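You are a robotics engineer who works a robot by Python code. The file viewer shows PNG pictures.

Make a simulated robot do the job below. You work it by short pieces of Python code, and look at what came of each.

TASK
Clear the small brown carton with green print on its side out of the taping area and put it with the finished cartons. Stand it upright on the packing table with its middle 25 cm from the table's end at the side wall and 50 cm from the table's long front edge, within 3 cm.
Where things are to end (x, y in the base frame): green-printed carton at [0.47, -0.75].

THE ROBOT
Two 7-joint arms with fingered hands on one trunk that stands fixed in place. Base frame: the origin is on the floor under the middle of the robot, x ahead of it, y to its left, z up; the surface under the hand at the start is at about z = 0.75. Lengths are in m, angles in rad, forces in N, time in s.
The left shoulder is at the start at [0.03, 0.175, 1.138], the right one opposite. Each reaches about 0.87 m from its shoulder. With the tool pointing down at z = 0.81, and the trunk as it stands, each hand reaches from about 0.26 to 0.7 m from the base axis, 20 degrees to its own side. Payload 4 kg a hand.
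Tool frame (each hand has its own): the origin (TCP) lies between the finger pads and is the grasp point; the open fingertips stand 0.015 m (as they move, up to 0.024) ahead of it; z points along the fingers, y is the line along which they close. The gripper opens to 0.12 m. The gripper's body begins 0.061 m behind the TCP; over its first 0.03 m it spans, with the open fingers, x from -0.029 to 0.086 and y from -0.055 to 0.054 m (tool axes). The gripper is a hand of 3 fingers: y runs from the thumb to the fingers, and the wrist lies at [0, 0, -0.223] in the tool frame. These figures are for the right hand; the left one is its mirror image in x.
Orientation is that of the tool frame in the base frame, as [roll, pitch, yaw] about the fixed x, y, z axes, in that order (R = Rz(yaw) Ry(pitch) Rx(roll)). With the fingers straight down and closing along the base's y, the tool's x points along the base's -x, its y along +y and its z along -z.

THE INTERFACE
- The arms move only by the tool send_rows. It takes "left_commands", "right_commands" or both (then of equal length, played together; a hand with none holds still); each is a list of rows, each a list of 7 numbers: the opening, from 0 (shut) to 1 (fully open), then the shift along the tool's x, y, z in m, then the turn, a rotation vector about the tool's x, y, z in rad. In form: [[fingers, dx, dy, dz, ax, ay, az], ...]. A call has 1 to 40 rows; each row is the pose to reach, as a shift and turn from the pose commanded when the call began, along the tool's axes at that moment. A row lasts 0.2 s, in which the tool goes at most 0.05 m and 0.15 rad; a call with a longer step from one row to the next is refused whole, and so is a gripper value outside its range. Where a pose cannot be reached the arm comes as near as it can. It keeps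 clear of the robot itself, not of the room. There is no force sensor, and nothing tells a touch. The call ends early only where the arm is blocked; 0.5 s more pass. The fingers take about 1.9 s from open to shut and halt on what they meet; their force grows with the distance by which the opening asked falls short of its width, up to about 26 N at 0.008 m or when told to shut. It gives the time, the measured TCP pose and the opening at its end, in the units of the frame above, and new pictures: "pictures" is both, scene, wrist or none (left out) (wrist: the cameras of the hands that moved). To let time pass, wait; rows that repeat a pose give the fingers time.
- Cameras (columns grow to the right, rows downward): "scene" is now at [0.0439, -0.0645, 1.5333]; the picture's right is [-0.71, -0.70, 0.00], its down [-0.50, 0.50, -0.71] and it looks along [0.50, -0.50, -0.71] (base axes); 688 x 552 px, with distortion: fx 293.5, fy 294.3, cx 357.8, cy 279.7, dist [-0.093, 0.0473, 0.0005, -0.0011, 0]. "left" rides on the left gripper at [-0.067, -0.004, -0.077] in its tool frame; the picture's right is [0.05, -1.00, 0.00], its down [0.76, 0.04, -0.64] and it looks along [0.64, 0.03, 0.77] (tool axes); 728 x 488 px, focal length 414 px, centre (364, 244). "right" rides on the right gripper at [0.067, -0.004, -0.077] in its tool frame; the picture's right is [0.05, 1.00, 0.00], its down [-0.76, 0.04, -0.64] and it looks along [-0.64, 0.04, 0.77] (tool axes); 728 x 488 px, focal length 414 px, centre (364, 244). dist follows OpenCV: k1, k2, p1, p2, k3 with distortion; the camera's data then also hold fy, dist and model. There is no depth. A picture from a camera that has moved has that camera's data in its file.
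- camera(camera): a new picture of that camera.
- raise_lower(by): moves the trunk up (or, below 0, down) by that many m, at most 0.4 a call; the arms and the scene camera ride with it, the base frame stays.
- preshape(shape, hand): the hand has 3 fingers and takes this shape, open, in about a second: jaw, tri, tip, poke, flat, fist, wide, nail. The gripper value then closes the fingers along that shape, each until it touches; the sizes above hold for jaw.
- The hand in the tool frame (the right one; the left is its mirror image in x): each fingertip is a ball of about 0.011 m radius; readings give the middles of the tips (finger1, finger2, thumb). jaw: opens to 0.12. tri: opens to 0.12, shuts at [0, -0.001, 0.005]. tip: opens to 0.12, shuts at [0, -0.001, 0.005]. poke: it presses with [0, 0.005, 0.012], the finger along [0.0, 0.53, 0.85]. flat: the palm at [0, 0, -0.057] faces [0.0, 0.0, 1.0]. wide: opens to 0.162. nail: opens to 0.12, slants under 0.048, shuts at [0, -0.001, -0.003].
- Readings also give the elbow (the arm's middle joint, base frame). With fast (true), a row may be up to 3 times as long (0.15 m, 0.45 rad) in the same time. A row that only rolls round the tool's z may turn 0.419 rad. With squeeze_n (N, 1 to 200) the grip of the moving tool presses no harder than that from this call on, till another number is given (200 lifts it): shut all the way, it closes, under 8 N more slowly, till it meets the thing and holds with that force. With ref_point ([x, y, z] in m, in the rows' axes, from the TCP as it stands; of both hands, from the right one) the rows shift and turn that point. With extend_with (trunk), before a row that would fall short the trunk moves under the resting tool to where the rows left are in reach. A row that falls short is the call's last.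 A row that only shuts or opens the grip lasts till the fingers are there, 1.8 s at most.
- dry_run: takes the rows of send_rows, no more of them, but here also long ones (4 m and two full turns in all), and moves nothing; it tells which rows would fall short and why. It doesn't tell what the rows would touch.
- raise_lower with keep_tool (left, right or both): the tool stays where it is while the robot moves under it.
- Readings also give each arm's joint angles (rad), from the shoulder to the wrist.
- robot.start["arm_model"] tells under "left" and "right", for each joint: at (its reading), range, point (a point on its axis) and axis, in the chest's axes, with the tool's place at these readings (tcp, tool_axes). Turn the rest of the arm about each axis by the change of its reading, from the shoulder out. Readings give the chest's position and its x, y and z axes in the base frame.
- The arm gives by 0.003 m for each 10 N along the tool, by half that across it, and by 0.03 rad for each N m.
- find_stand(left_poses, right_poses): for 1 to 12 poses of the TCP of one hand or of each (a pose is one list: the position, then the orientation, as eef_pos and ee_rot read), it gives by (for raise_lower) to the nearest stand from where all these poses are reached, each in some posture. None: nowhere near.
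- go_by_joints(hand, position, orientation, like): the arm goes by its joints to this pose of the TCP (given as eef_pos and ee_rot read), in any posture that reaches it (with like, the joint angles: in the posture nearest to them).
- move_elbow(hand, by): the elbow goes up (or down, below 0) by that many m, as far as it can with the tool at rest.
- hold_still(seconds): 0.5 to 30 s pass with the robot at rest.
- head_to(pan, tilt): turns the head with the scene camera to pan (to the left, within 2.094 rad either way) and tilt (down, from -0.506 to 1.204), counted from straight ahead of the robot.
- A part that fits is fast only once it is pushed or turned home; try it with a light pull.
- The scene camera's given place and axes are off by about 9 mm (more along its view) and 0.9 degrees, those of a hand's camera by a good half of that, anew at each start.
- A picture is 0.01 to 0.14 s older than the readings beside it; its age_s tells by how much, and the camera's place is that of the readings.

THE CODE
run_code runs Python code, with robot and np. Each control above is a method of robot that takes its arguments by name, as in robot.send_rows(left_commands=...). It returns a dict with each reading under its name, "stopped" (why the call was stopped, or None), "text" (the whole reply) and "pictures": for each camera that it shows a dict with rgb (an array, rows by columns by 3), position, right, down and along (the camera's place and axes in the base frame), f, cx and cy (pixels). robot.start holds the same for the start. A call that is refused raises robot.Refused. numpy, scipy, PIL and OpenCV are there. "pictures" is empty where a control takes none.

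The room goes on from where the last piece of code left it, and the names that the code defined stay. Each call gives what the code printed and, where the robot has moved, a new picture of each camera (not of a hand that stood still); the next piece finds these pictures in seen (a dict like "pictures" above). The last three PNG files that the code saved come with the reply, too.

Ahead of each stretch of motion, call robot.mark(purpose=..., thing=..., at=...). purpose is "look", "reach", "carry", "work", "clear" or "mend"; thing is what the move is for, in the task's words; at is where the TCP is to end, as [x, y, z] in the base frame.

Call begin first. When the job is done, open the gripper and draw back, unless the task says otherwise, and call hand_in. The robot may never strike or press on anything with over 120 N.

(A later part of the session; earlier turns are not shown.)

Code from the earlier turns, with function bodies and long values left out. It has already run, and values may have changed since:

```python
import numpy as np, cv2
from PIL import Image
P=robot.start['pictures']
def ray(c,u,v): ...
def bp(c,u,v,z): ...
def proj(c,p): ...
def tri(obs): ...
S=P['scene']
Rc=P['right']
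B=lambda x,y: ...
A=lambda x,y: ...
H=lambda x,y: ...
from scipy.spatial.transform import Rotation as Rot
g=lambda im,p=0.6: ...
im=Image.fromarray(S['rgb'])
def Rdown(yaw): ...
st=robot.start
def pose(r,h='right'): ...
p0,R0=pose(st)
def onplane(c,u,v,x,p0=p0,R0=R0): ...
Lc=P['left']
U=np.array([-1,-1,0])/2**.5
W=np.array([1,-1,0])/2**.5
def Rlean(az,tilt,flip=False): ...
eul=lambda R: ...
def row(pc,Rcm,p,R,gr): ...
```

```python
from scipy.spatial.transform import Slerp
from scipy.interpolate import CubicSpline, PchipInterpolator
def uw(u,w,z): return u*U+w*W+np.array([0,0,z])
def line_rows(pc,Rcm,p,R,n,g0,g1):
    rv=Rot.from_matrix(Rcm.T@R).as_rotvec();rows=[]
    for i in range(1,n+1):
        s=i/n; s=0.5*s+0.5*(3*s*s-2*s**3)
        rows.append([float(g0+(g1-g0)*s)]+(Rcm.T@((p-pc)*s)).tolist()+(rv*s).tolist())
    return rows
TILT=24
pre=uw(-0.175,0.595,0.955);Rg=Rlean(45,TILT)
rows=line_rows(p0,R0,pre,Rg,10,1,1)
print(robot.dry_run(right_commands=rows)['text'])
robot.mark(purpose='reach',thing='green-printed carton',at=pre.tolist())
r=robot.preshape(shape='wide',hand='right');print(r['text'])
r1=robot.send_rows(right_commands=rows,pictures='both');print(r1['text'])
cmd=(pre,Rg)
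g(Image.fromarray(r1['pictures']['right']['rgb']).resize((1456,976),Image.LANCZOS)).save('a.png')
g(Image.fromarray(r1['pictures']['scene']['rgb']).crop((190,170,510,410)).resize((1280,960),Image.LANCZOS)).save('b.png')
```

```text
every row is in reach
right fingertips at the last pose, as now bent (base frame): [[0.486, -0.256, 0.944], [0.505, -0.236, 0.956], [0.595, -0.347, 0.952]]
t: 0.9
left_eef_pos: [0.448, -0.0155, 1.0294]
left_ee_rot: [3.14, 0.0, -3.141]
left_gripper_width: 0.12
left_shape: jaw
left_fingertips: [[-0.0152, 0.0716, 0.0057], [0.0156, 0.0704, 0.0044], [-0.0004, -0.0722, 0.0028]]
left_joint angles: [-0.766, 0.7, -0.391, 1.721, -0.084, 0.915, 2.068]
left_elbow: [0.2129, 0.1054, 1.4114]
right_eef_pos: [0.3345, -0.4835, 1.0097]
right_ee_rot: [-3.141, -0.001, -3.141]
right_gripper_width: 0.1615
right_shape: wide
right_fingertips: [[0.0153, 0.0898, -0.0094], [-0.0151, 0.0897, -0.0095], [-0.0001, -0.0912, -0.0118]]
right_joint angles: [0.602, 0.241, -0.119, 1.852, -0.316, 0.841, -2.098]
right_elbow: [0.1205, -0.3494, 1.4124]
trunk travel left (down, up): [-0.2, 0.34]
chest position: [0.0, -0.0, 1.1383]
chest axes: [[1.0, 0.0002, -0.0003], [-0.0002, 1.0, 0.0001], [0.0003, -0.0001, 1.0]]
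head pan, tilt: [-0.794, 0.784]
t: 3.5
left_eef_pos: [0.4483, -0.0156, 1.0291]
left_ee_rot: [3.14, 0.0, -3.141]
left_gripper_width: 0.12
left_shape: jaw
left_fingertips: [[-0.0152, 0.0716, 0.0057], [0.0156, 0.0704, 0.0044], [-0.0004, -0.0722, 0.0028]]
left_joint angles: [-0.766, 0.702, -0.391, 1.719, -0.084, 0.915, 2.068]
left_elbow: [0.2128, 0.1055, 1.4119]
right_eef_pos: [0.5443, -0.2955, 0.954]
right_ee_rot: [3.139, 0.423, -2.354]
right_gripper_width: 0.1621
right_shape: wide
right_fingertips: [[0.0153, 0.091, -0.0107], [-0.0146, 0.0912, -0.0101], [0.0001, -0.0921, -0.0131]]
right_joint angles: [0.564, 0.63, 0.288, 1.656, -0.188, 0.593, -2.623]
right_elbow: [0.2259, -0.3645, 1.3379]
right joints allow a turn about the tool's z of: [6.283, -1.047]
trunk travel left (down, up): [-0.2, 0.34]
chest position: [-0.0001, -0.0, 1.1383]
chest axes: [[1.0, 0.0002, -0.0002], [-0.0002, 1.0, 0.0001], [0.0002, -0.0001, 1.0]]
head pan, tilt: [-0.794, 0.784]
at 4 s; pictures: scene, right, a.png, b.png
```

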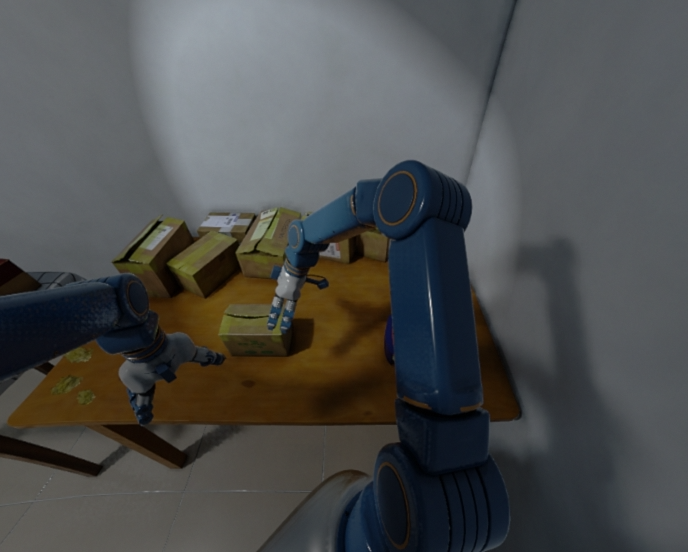

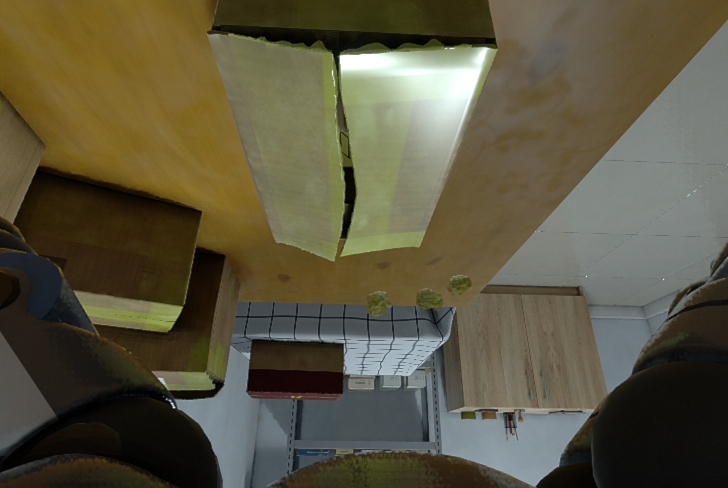

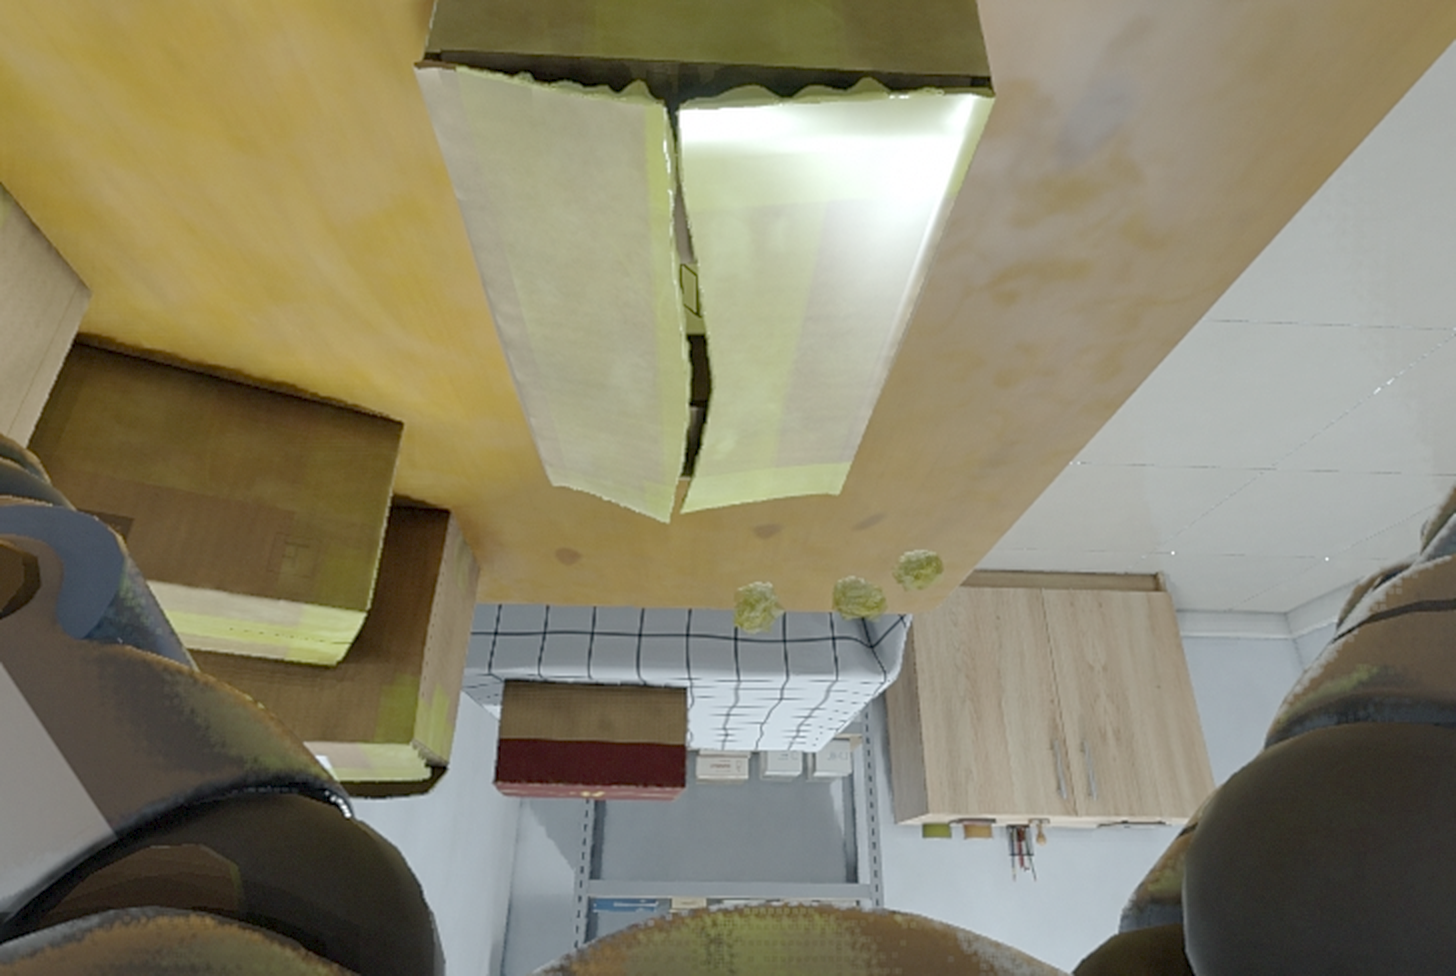

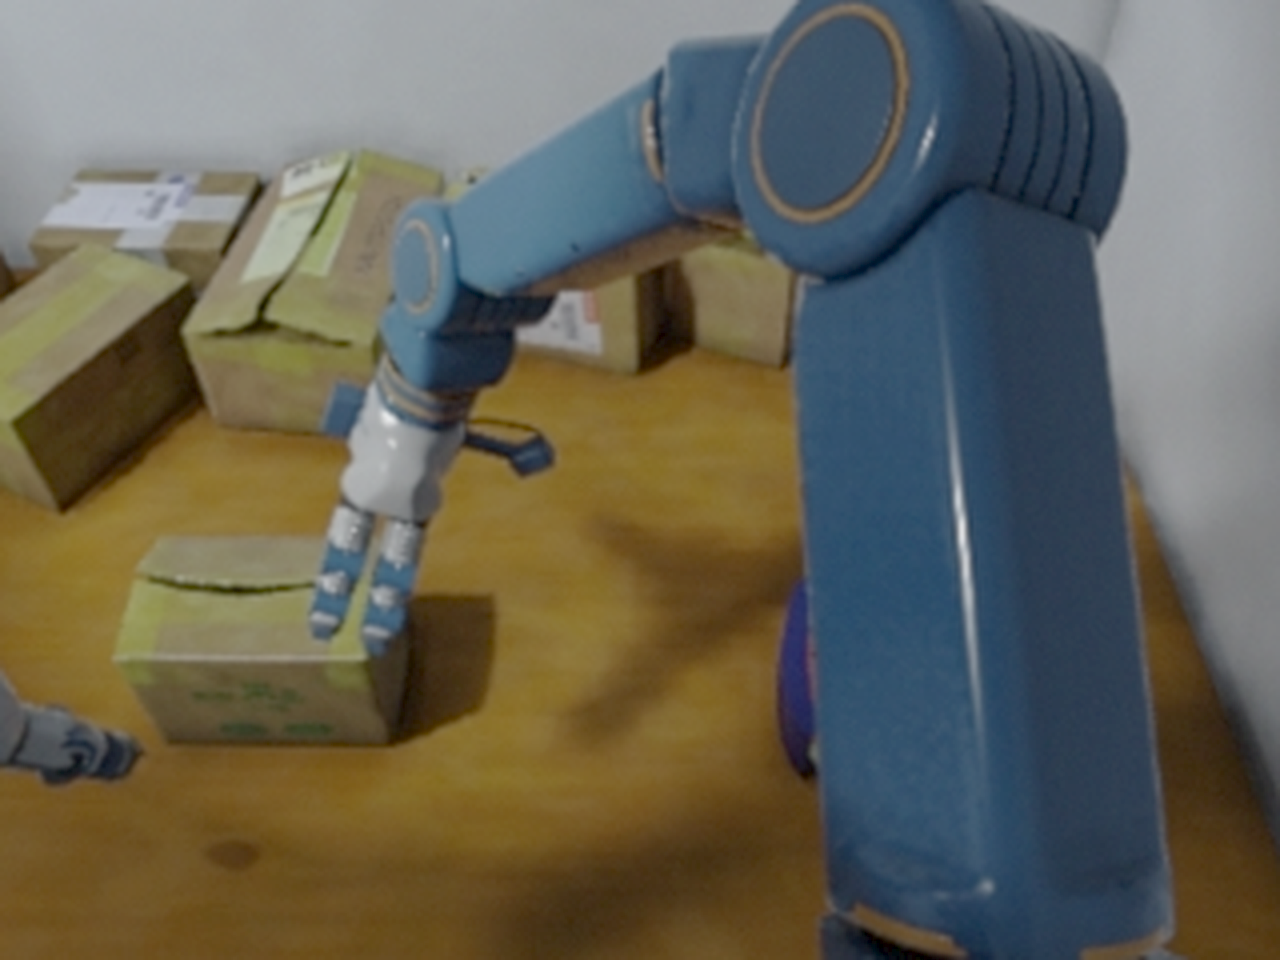

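```python
R1=r1['pictures']['right'];S1=r1['pictures']['scene']
def UW(p): return np.array([p@U,p@W,p[2]])
cs=dict(nr=((415,64),(875,192)),nf=((994,96),(820,497)),fr=((553,486),(303,192)),ff=((839,493),(188,495)))
for k,(a,b) in cs.items():
    p,e=tri([(R1,*H(*a)),(S,*B(*b))]);print(k,UW(p),e)
p,e=tri([(R1,*H(415,64)),(Rc,*H(1038,722))]);print('nr hand only',UW(p),e)
p,e=tri([(R1,*H(403,422)),(Rc,*H(1063,838))]);print('c4 hand only',UW(p),e)
p,e=tri([(R1,*H(403,422)),(S,*A(460,470))]);print('c4',UW(p),e)
p,e=tri([(R1,*H(90,292)),(Rc,*H(876,830))]);print('big l hand only',UW(p),e)
for z in (0.85,0.855,0.86,0.865):
    print(z,[UW(bp(R1,*H(*a),z))[:2] for a,b in cs.values()])
for z in (0.74,0.745,0.75): print('edge',z,[UW(bp(R1,*H(*q),z)) for q in [(1456,40),(1200,320),(975,570)]])
C=lambda x,y:(190+x/4-.5,170+y/4-.5)
print('5th',[UW(bp(S1,*C(*q),0.745)) for q in [(695,345),(780,367),(637,375)]])
print('table end',[UW(bp(S1,*C(*q),0.745)) for q in [(1135,490),(1270,835)]],UW(bp(S1,521,417,.745)))
print('target',UW(np.array([.47,-.75,0])))
p1,Rm1=pose(r1)
for t in r1['right_fingertips']: 
    q=proj(S1,p1+Rm1@np.array(t));print((q+.5-[190,170])*4)
print('tape',[UW(bp(S,*A(*p),0.797)) for p in [(1225,510),(1260,515),(1200,545),(1185,650)]],UW(bp(Rc,*H(445,222),0.8)))
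```

```text
nr [-0.1948  0.6542  0.8553] [array([-0.6,  0.9]), array([0.1, 0.1])]
nf [-0.1923  0.5425  0.8572] [array([-0. ,  0.1]), array([0., 0.])]
fr [-0.37    0.6513  0.8596] [array([-0.2,  0.2]), array([0. , 0.1])]
ff [-0.3709  0.5419  0.8576] [array([-0.4,  0.5]), array([0.1, 0.1])]
nr hand only [-0.1921  0.651   0.858 ] [array([ 4.6, -0.1]), array([-1.5,  0.9])]
c4 hand only [-0.5034  0.7647  0.7579] [array([ 1.2, -0.7]), array([-0.5,  0.8])]
c4 [-0.5433  0.7838  0.7385] [array([-1.8,  1.4]), array([0.1, 0.8])]
big l hand only [-0.393   0.8694  0.759 ] [array([ 2. , -2.4]), array([-0.3,  1.8])]
0.85 [array([-0.1985,  0.656 ]), array([-0.1979,  0.5397]), array([-0.3898,  0.655 ]), array([-0.3856,  0.5387])]
0.855 [array([-0.1946,  0.6539]), array([-0.194 ,  0.5416]), array([-0.3794,  0.653 ]), array([-0.3753,  0.5407])]
0.86 [array([-0.1907,  0.6519]), array([-0.1901,  0.5436]), array([-0.3689,  0.651 ]), array([-0.365 ,  0.5427])]
0.865 [array([-0.1868,  0.6499]), array([-0.1862,  0.5455]), array([-0.3584,  0.649 ]), array([-0.3547,  0.5447])]
edge 0.74 [array([-0.2523,  0.3531,  0.74  ]), array([-0.4015,  0.3531,  0.74  ]), array([-0.7561,  0.3499,  0.74  ])]
edge 0.745 [array([-0.249 ,  0.3579,  0.745 ]), array([-0.3953,  0.3578,  0.745 ]), array([-0.743 ,  0.3547,  0.745 ])]
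edge 0.75 [array([-0.2457,  0.3626,  0.75  ]), array([-0.3891,  0.3626,  0.75  ]), array([-0.7299,  0.3595,  0.75  ])]
5th [array([0.0457, 1.006 , 0.745 ]), array([0.1313, 0.971 , 0.745 ]), array([-0.0137,  0.9601,  0.745 ])]
table end [array([0.4488, 0.7983, 0.745 ]), array([0.4533, 0.4574, 0.745 ])] [0.4521 0.3469 0.745 ]
target [0.198  0.8627 0.    ]
[383.078  618.0853]
[334.1058 606.7288]
[404.4801 401.7587]
tape [array([0.1438, 0.6875, 0.797 ]), array([0.1717, 0.6819, 0.797 ]), array([0.1203, 0.6519, 0.797 ]), array([0.1012, 0.5547, 0.797 ])] [0.1355 0.6865 0.8   ]
at 4 s; pictures: none, as the robot has not moved
```

```python
from PIL import ImageDraw
def overlay(c,pts,box,k,rad=0.011,gam=0.55):
    im=g(Image.fromarray(c['rgb']).crop(box).resize(((box[2]-box[0])*k,(box[3]-box[1])*k),Image.BICUBIC),gam);d=ImageDraw.Draw(im)
    for p in pts:
        q=(proj(c,p)+.5-box[:2])*k; r=rad*c['f']/((p-c['position'])@c['along'])*k
        d.ellipse([q[0]-r,q[1]-r,q[0]+r,q[1]+r],outline='red'); print(np.round(q))
    return im
def tips(r,h='right'):
    p,R=pose(r,h);return [p+R@np.array(t) for t in r[h+'_fingertips']]
i1=overlay(S,tips(st),(355,265,425,325),10)
i2=overlay(S1,tips(r1),(250,280,320,340),10)
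i3=overlay(S,tips(st,'left'),(100,370,170,430),10)
i4=overlay(S,tips(st,'left'),(170,330,240,390),10)
o=Image.new('RGB',(1400,1200));[o.paste(i,p) for i,p in zip([i1,i2,i3,i4],[(0,0),(700,0),(0,600),(700,600)])];o.save('a.png')
overlay(Rc,tips(st),(0,0,728,488),2).save('b.png')
```

```text
[238. 415.]
[143. 350.]
[555.  81.]
[358. 445.]
[235. 417.]
[411. -96.]
[450. 292.]
[514. 408.]
[1211. -158.]
[-250.  692.]
[-186.  808.]
[511. 242.]
[1334.  408.]
[1226.  582.]
[143. 465.]
at 4 s; pictures: a.png, b.png
```

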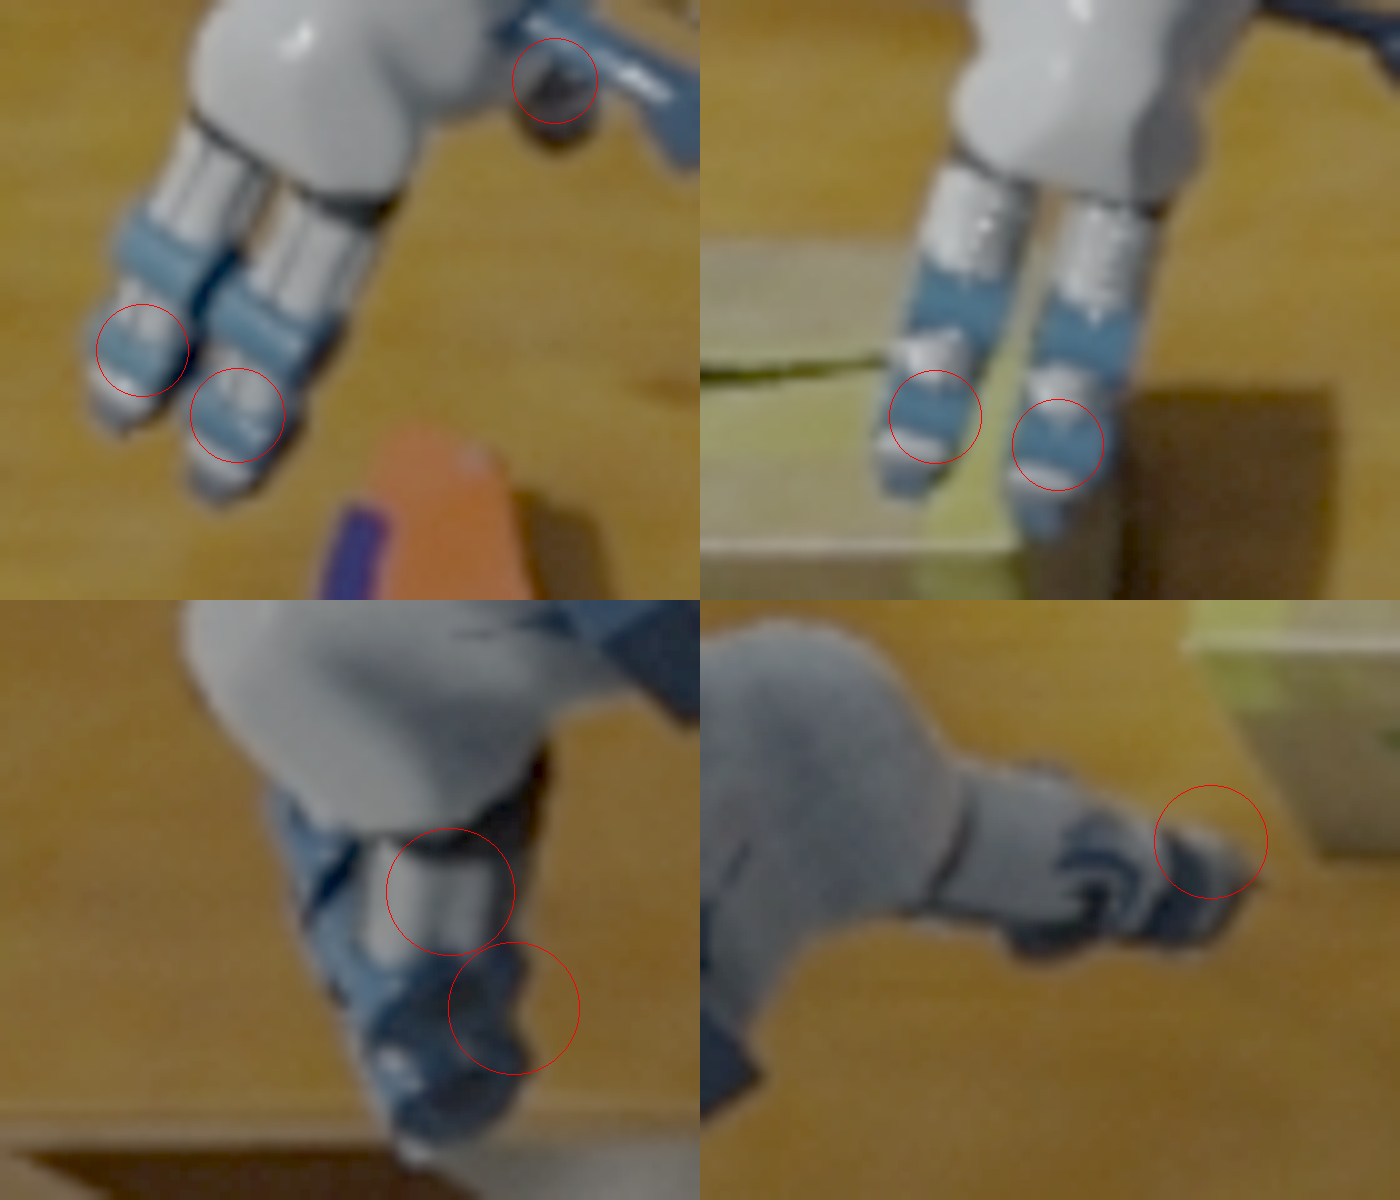

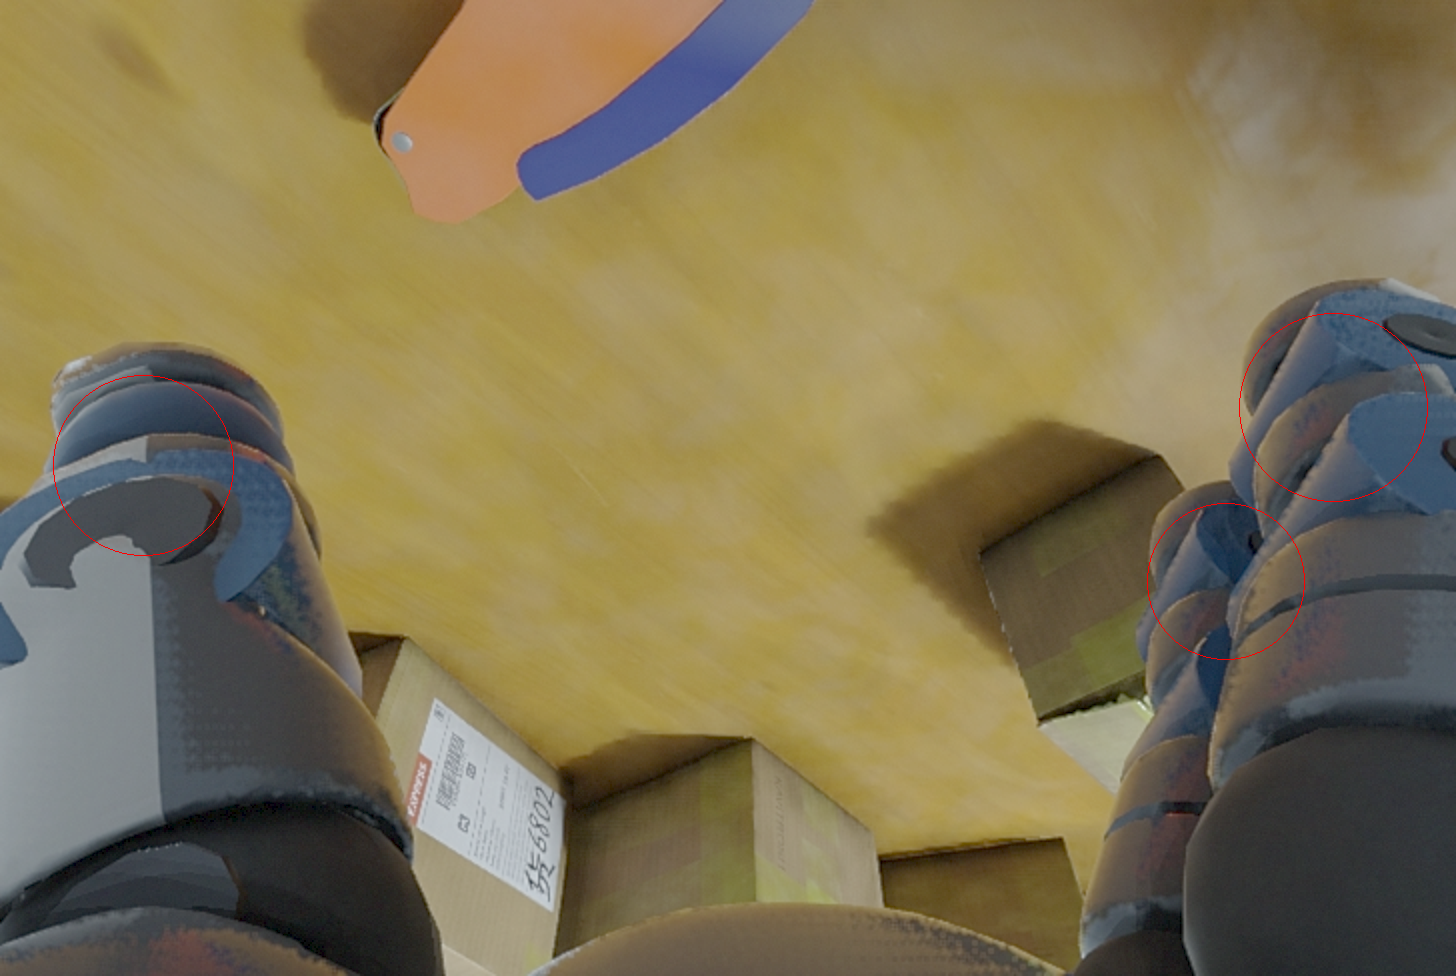

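```python
from scipy.optimize import least_squares
def adj(c,x):
    M=np.column_stack([c['right'],c['down'],c['along']]);c2=dict(c)
    c2['position']=c['position']+M@x[:3];M2=M@Rot.from_rotvec(x[3:]).as_matrix()
    c2['right'],c2['down'],c2['along']=M2.T;return c2
O=lambda box,x,y:(box[0]+x/10-.5,box[1]+y/10-.5)
t0=tips(st);t1=tips(r1);tl=tips(st,'left')
cams={'S':(S,0),'S1':(S1,0),'R0':(Rc,1),'R1':(R1,1),'L':(Lc,2)}
known=[('S',t0[0],O((355,265),226,455),1),('S',t0[1],O((355,265),132,388),1),('S',t0[2],O((355,265),555,110),1),
('S1',t1[0],O((250,280),347,490),1),('S1',t1[1],O((250,280),218,455),1),('S',tl[1],O((100,370),462,475),1.5),('S',tl[2],O((170,330),493,292),1),
('R0',t0[2],H(165,440),10),('R0',t0[0],H(1335,378),10),('R0',t0[1],H(1228,560),10)]
pts={'nr':([('R1',H(415,64),1.5),('S',B(875,192),.7),('R0',H(1038,722),1.5)],False),
'nf':([('R1',H(994,96),1.5),('S',B(820,497),.7)],False),'fr':([('R1',H(553,486),1.5),('S',B(303,192),.7)],False),'ff':([('R1',H(839,493),1.5),('S',B(188,495),.7)],False),
'bnf':([('S',B(875,710),.7),('R0',H(1160,455),1.5)],True),'exp':([('S',A(1037,333),.7),('R0',H(403,637),1.5)],True),'big':([('S',A(790,398),.7),('R0',H(752,738),1.5)],True),
'c4':([('S',A(460,470),.7),('R0',H(1063,838),1.5),('R1',H(403,422),1.5)],True),'bigl':([('S',A(615,390),1),('R0',H(876,830),2),('R1',H(90,292),1.5)],True),
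'c1':([('S',A(323,470),1),('R1',H(449,511),1.5)],True),'screw':([('S',A(1250,522),.7),('R0',H(402,142),1)],False),'knot':([('S',A(1327,495),1),('R0',H(130,62),4)],True)}
edge=[('L',H(812,0),.001),('L',H(1175,395),.001),('R1',H(1456,40),.001),('R1',H(1200,320),.0015),('R1',H(975,570),.002),('S',(200,422),.003),('S',(300,422),.003),('S',(400,421.5),.003)]
def fit():
    names=list(pts)
    x0=np.concatenate([np.zeros(18),[0.75,0.355,0]]+[tri([(cams[c][0],*q) for c,q,s in pts[n][0]])[0] for n in names])
    def res(x):
        cc={k:adj(c,x[6*i:6*i+6]) for k,(c,i) in cams.items()};r=[]
        r+=list(x[:6]/[.004,.004,.008,.009,.009,.009])+list(x[6:18]/([.003]*3+[.005]*3)[0:6].__mul__(2))+[(x[18]-.75)/.004]
        for c,p,q,s in known:r+=list((proj(cc[c],p)-q)/s)
        for j,n in enumerate(names):
            p=x[21+3*j:24+3*j]
            for c,q,s in pts[n][0]:r+=list((proj(cc[c],p)-q)/s)
            if pts[n][1]:r.append((p[2]-x[18])/.001)
        for c,q,s in edge:
            p=UW(bp(cc[c],*q,x[18]));r.append((p[1]-x[19]-x[20]*p[0])/s)
        return np.array(r)
    so=least_squares(res,x0,loss='soft_l1',x_scale=0.01);x=so.x;sd=np.sqrt(np.diag(np.linalg.inv(so.jac.T@so.jac)))
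    print('cost',so.cost,len(so.fun),'cams',x[:18].reshape(3,6),'table',x[18:21],sd[18:21])
    for j,n in enumerate(names):print(n,UW(x[21+3*j:24+3*j]),sd[21+3*j:24+3*j])
    return x
X=fit()
Sa=adj(S1,X[:6])
print('5th',[UW(bp(Sa,*C(*q),X[18])) for q in [(695,345),(780,367),(637,375)]])
print('table end',[UW(bp(Sa,*C(*q),X[18])) for q in [(1135,490),(1270,835)]])
print('carton bottom',[UW(bp(adj(S,X[:6]),*B(*q),X[18])) for q in [(322,708),(875,710)]],[UW(bp(adj(Rc,X[6:12]),*H(*q),X[18])) for q in [(1160,455),(980,552)]])
```

```text
cost 10.52184506383679 108 cams [[ 0.     -0.009   0.0079 -0.0018  0.0019 -0.0025]
 [-0.0011  0.0035 -0.0024 -0.0039 -0.0054  0.0059]
 [ 0.0002 -0.0002 -0.0002  0.0003  0.0004 -0.0001]] table [0.7471 0.3559 0.0008] [0.0024 0.002  0.0044]
nr [-0.1896  0.6532  0.8652] [0.0029 0.0015 0.0031]
nf [-0.188   0.5462  0.8678] [0.0014 0.0019 0.0025]
fr [-0.3621  0.6526  0.8683] [0.0033 0.0021 0.0025]
ff [-0.3634  0.5458  0.8664] [0.0023 0.0022 0.0022]
bnf [-0.194   0.5489  0.7474] [0.0024 0.002  0.0025]
exp [-0.0112  0.9692  0.7471] [0.0042 0.0036 0.0026]
big [-0.2462  0.8788  0.7472] [0.0045 0.0028 0.0025]
c4 [-0.5337  0.7828  0.7472] [0.0051 0.0026 0.0025]
bigl [-0.4168  0.8947  0.7471] [0.0057 0.0025 0.0025]
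c1 [-0.6658  0.788   0.7472] [0.0067 0.0034 0.0025]
screw [0.1615 0.6722 0.8135] [0.0037 0.0044 0.0097]
knot [0.2483 0.7558 0.7471] [0.0028 0.0039 0.0026]
5th [array([0.0478, 1.0132, 0.7471]), array([0.1331, 0.9787, 0.7471]), array([-0.0114,  0.9672,  0.7471])]
table end [array([0.4504, 0.8078, 0.7471]), array([0.4553, 0.4677, 0.7471])]
carton bottom [array([-0.3642,  0.5503,  0.7471]), array([-0.1936,  0.5509,  0.7471])] [array([-0.1949,  0.5484,  0.7471]), array([-0.1933,  0.6558,  0.7471])]
at 4 s; pictures: none, as the robot has not moved
```

```python
grasp=uw(-0.276,0.5995,0.860)
rows=line_rows(*cmd,grasp,Rg,7,1,0.9)
robot.mark(purpose='reach',thing='green-printed carton',at=grasp.tolist())
r2=robot.send_rows(right_commands=rows,pictures='both');print(r2['text'])
cmd=(grasp,Rg)
R2=r2['pictures']['right'];S2=r2['pictures']['scene']
R2a=adj(R2,X[6:12])
im=overlay(R2a,tips(r2),(0,0,728,488),2);d=ImageDraw.Draw(im)
for z,col in ((0.866,'cyan'),(0.860,'blue')):
  for w in (0.546,0.653):
    d.line([tuple((proj(R2a,uw(u,w,z))+.5)*2) for u in (-0.22,-0.363)],fill=col)
im.save('a.png')
g(Image.fromarray(S2['rgb']).crop((200,240,340,370)).resize((1120,1040),Image.LANCZOS)).save('b.png')
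```

```text
t: 5.5
left_eef_pos: [0.4485, -0.0155, 1.0291]
left_ee_rot: [3.14, 0.0, -3.141]
left_gripper_width: 0.12
left_shape: jaw
left_fingertips: [[-0.0152, 0.0716, 0.0057], [0.0156, 0.0704, 0.0044], [-0.0004, -0.0722, 0.0028]]
left_joint angles: [-0.766, 0.702, -0.391, 1.719, -0.084, 0.915, 2.068]
left_elbow: [0.2128, 0.1055, 1.4119]
right_eef_pos: [0.6183, -0.229, 0.8583]
right_ee_rot: [3.138, 0.42, -2.356]
right_gripper_width: 0.1332
right_shape: wide
right_fingertips: [[0.0152, 0.082, -0.0011], [-0.0153, 0.0825, -0.0022], [-0.0008, -0.0851, -0.0055]]
right_joint angles: [0.384, 0.988, 0.209, 1.361, -0.258, 0.524, -2.496]
right_elbow: [0.3114, -0.3261, 1.2468]
right joints allow a turn about the tool's z of: [6.283, -1.047]
trunk travel left (down, up): [-0.2, 0.34]
chest position: [0.0, 0.0001, 1.1383]
chest axes: [[1.0, 0.0001, -0.0004], [-0.0001, 1.0, 0.0], [0.0004, 0.0, 1.0]]
head pan, tilt: [-0.794, 0.784]
[1472.  385.]
[1342.  576.]
[ 32. 465.]
at 6 s; pictures: scene, right, a.png, b.png
```

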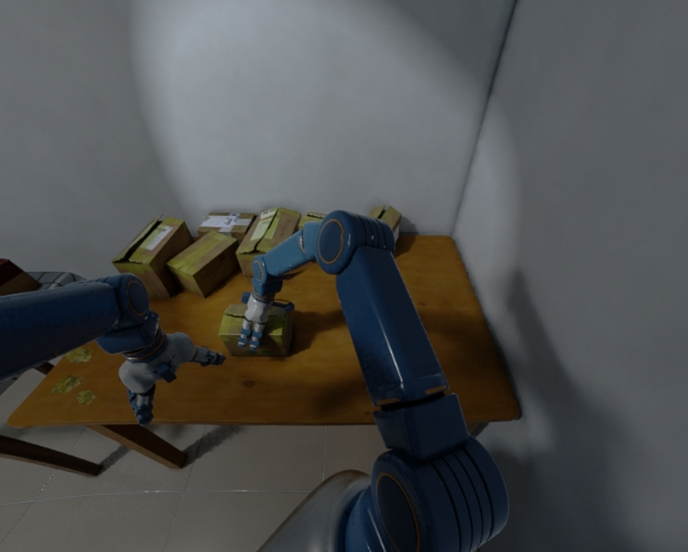

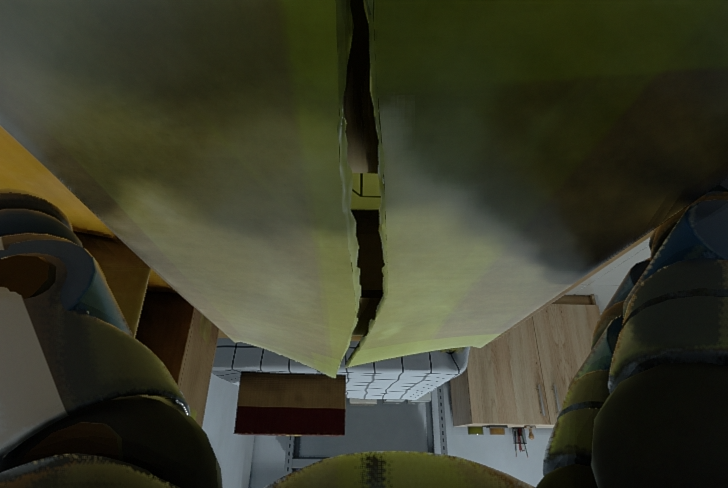

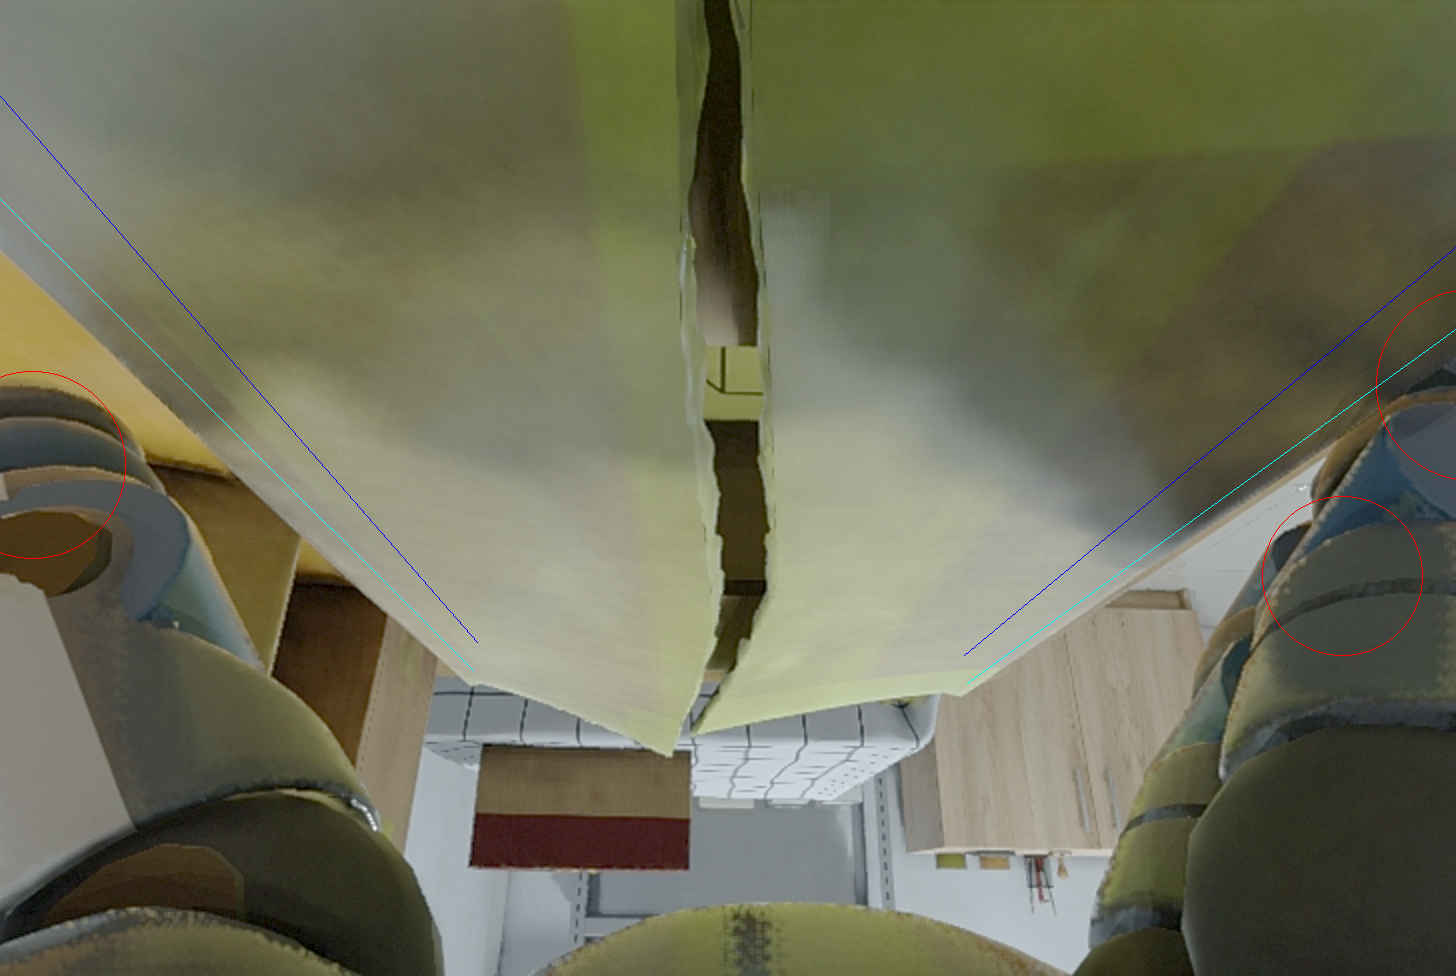

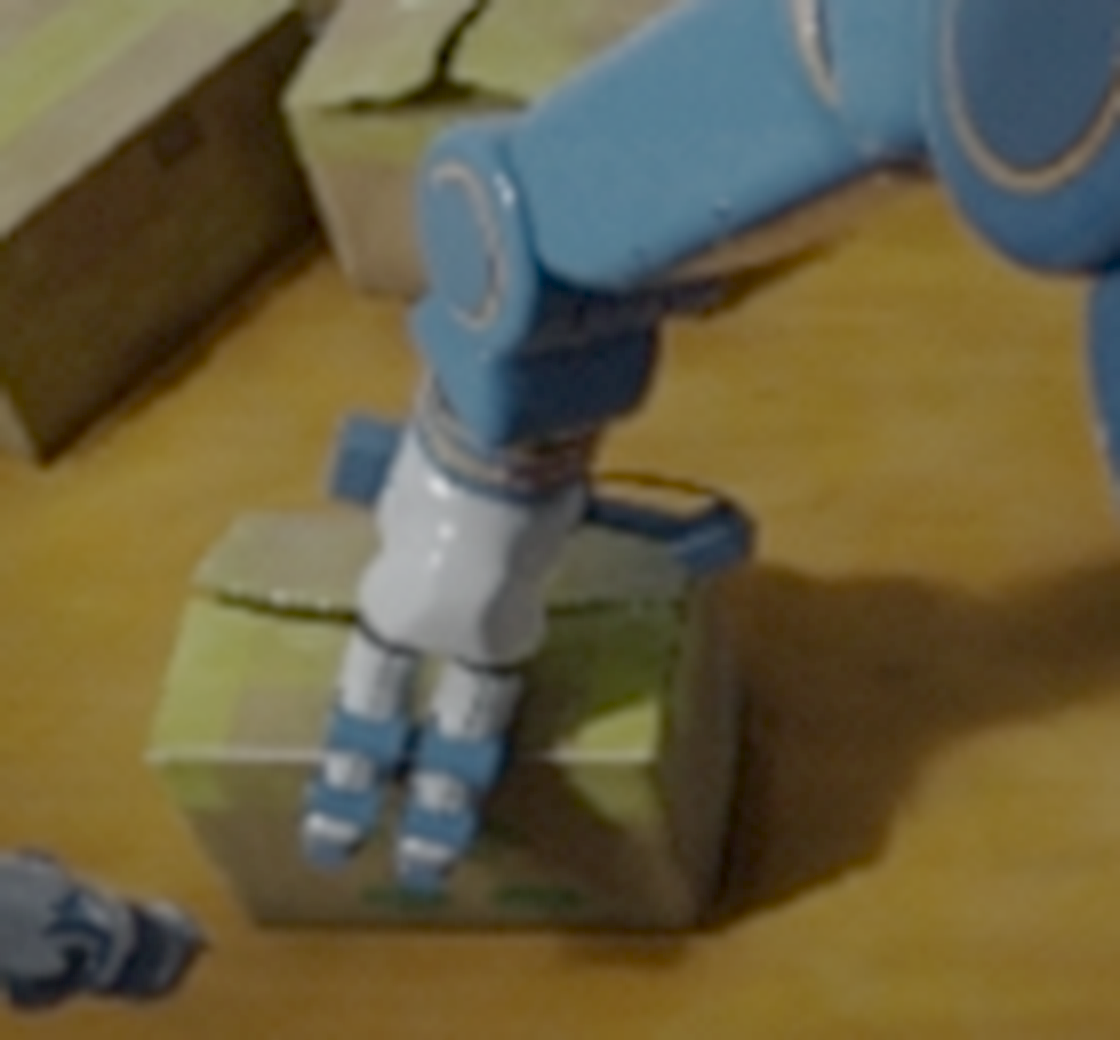

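```python
grasp2=grasp+np.array([0,0,0.006])
rows=[row(*cmd,grasp2,Rg,0.88),row(*cmd,grasp2,Rg,0.0)]
robot.mark(purpose='reach',thing='green-printed carton',at=grasp2.tolist())
r3=robot.send_rows(right_commands=rows,squeeze_n=18,pictures='both')
def show(r): print('\n'.join(l for l in r['text'].split('\n') if not l.startswith('left')),'stopped',r['stopped'])
show(r3)
cmd=(grasp2,Rg)
def pics(r,box=(200,240,340,370),k=8):
    g(Image.fromarray(r['pictures']['right']['rgb']).resize((1456,976),Image.LANCZOS)).save('a.png')
    g(Image.fromarray(r['pictures']['scene']['rgb']).crop(box).resize(((box[2]-box[0])*k,(box[3]-box[1])*k),Image.LANCZOS)).save('b.png')
pics(r3)
```

```text
t: 8.9
right_eef_pos: [0.6191, -0.229, 0.8662]
right_ee_rot: [-3.139, 0.422, -2.353]
right_gripper_width: 0.1096
right_shape: wide
right_fingertips: [[0.0149, 0.0612, 0.0048], [-0.0146, 0.0609, 0.0055], [-0.0011, -0.0682, 0.004]]
right_joint angles: [0.379, 0.972, 0.208, 1.37, -0.26, 0.525, -2.491]
right_elbow: [0.3074, -0.3246, 1.2521]
right joints allow a turn about the tool's z of: [6.283, -1.047]
trunk travel left (down, up): [-0.2, 0.34]
chest position: [-0.0001, 0.0001, 1.1384]
chest axes: [[1.0, 0.0001, -0.0002], [-0.0001, 1.0, 0.0], [0.0002, 0.0, 1.0]]
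head pan, tilt: [-0.794, 0.784] stopped None
at 9 s; pictures: scene, right, a.png, b.png
```

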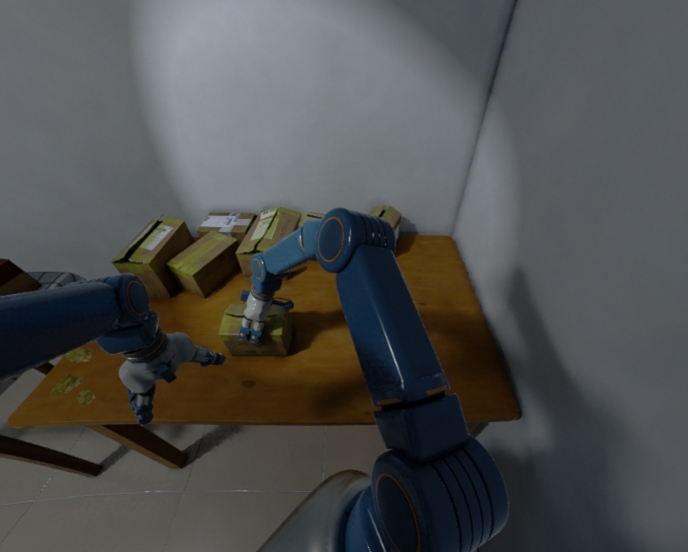

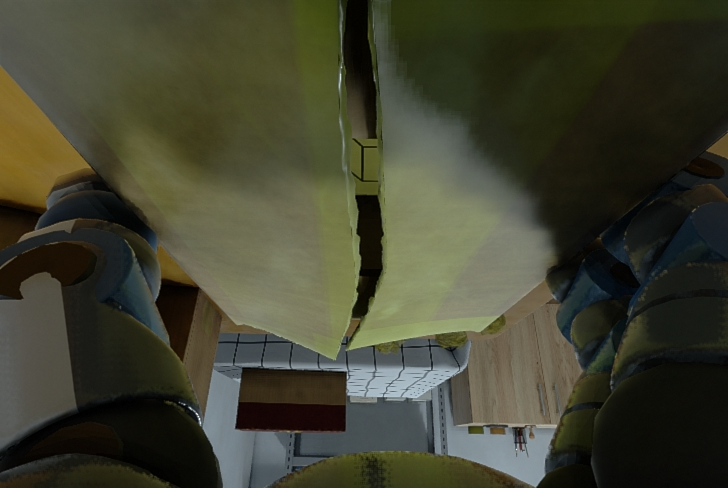

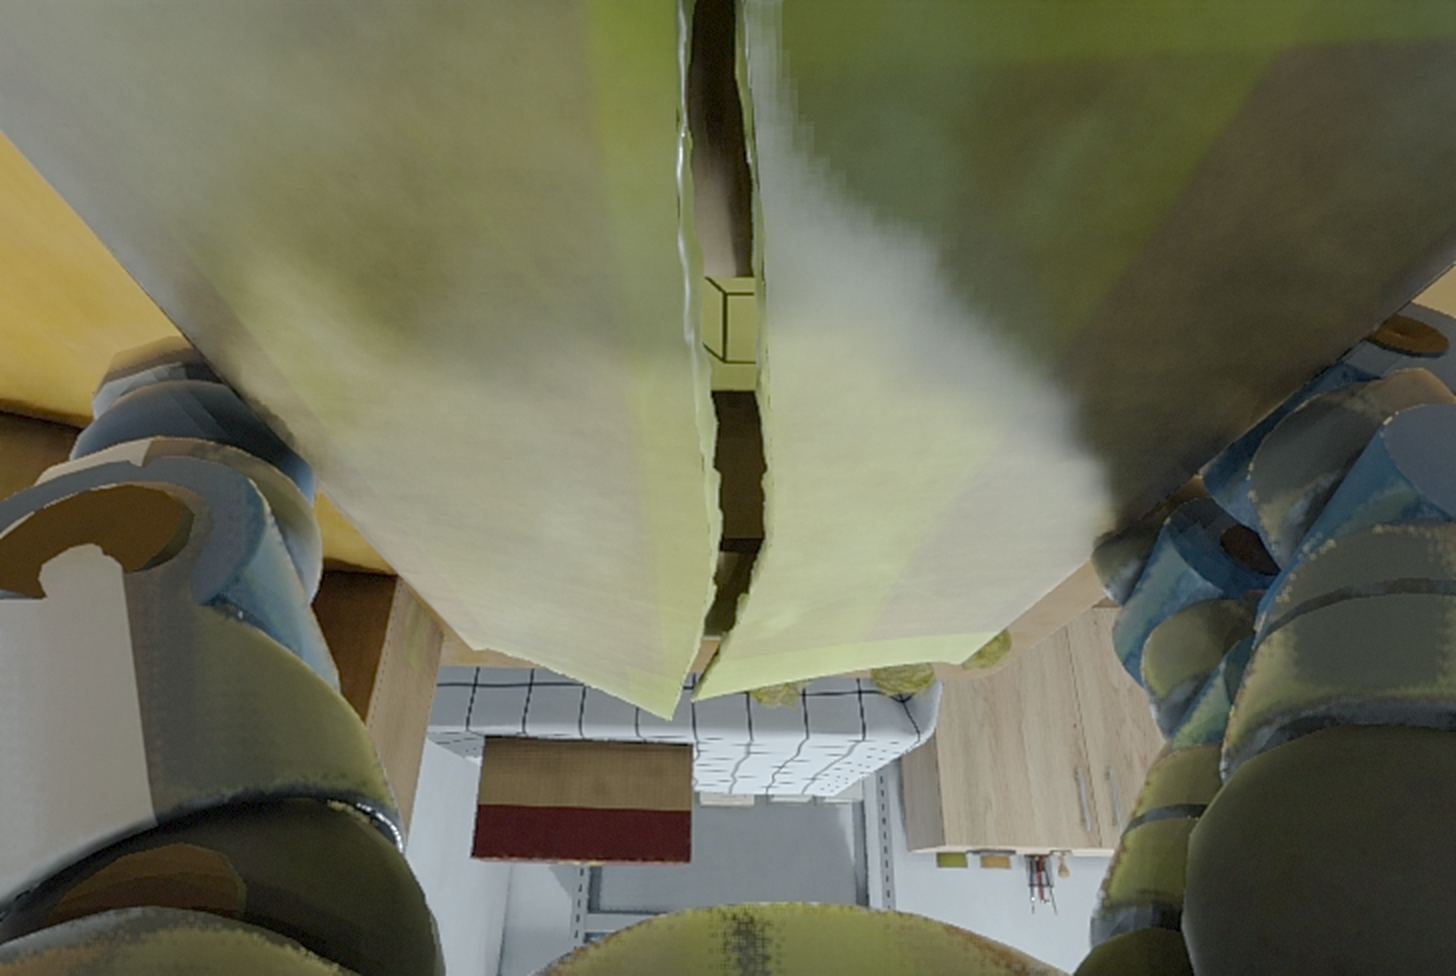

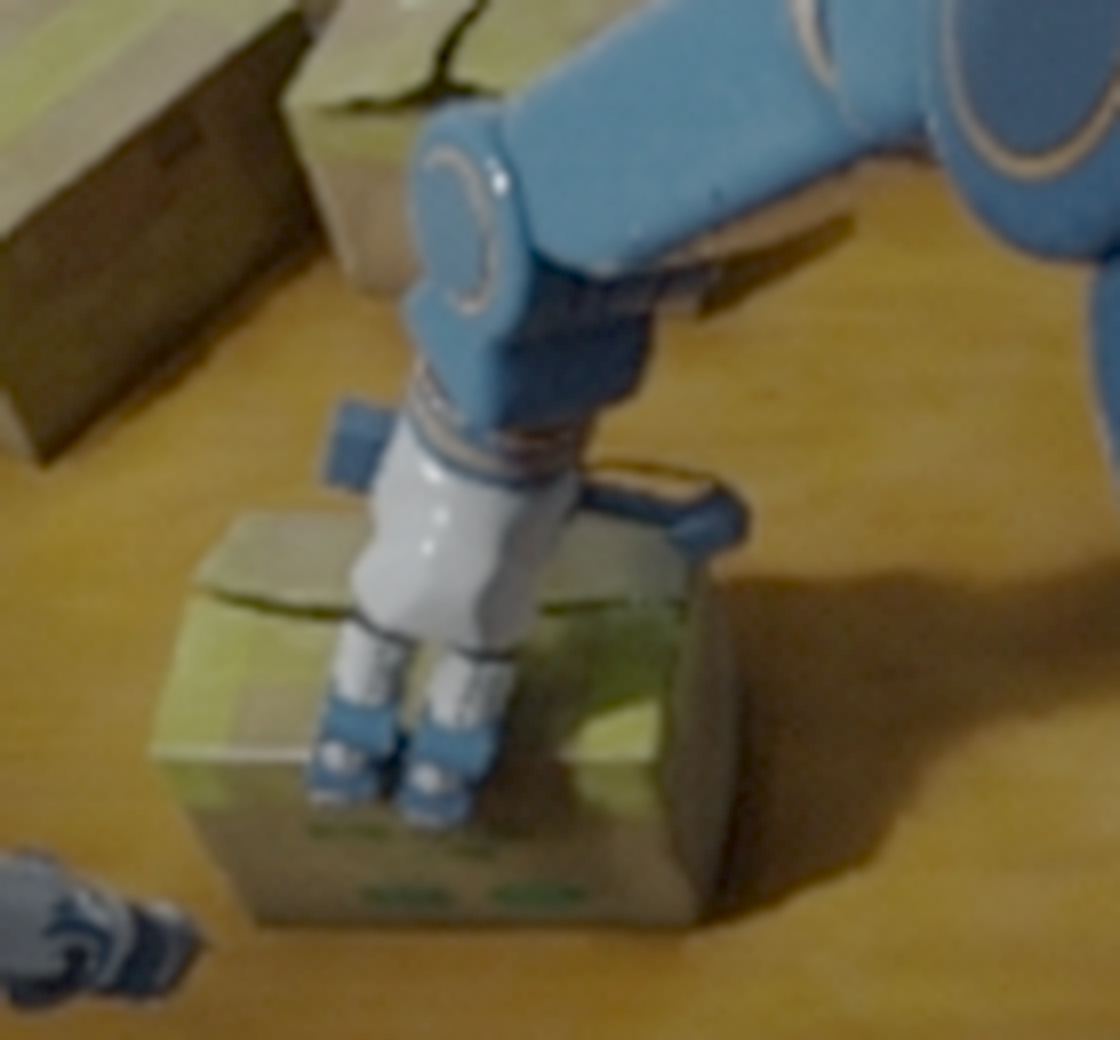

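```python
lift=grasp2+np.array([0,0,0.03])
rows=line_rows(*cmd,lift,Rg,4,0,0)
robot.mark(purpose='carry',thing='green-printed carton',at=lift.tolist())
r4=robot.send_rows(right_commands=rows,pictures='both');show(r4);cmd=(lift,Rg);pics(r4)
```

```text
t: 10.9
right_eef_pos: [0.6184, -0.2293, 0.895]
right_ee_rot: [-3.142, 0.42, -2.355]
right_gripper_width: 0.0648
right_shape: wide
right_fingertips: [[0.0146, 0.0377, 0.0048], [-0.0146, 0.0365, 0.0052], [-0.0009, -0.0508, 0.0035]]
right_joint angles: [0.368, 0.911, 0.218, 1.388, -0.257, 0.572, -2.473]
right_elbow: [0.2998, -0.3245, 1.2709]
right joints allow a turn about the tool's z of: [6.283, -1.047]
trunk travel left (down, up): [-0.2, 0.34]
chest position: [0.0001, 0.0001, 1.1383]
chest axes: [[1.0, 0.0001, -0.0004], [-0.0001, 1.0, 0.0], [0.0004, 0.0, 1.0]]
head pan, tilt: [-0.794, 0.784] stopped None
at 11 s; pictures: scene, right, a.png, b.png
```

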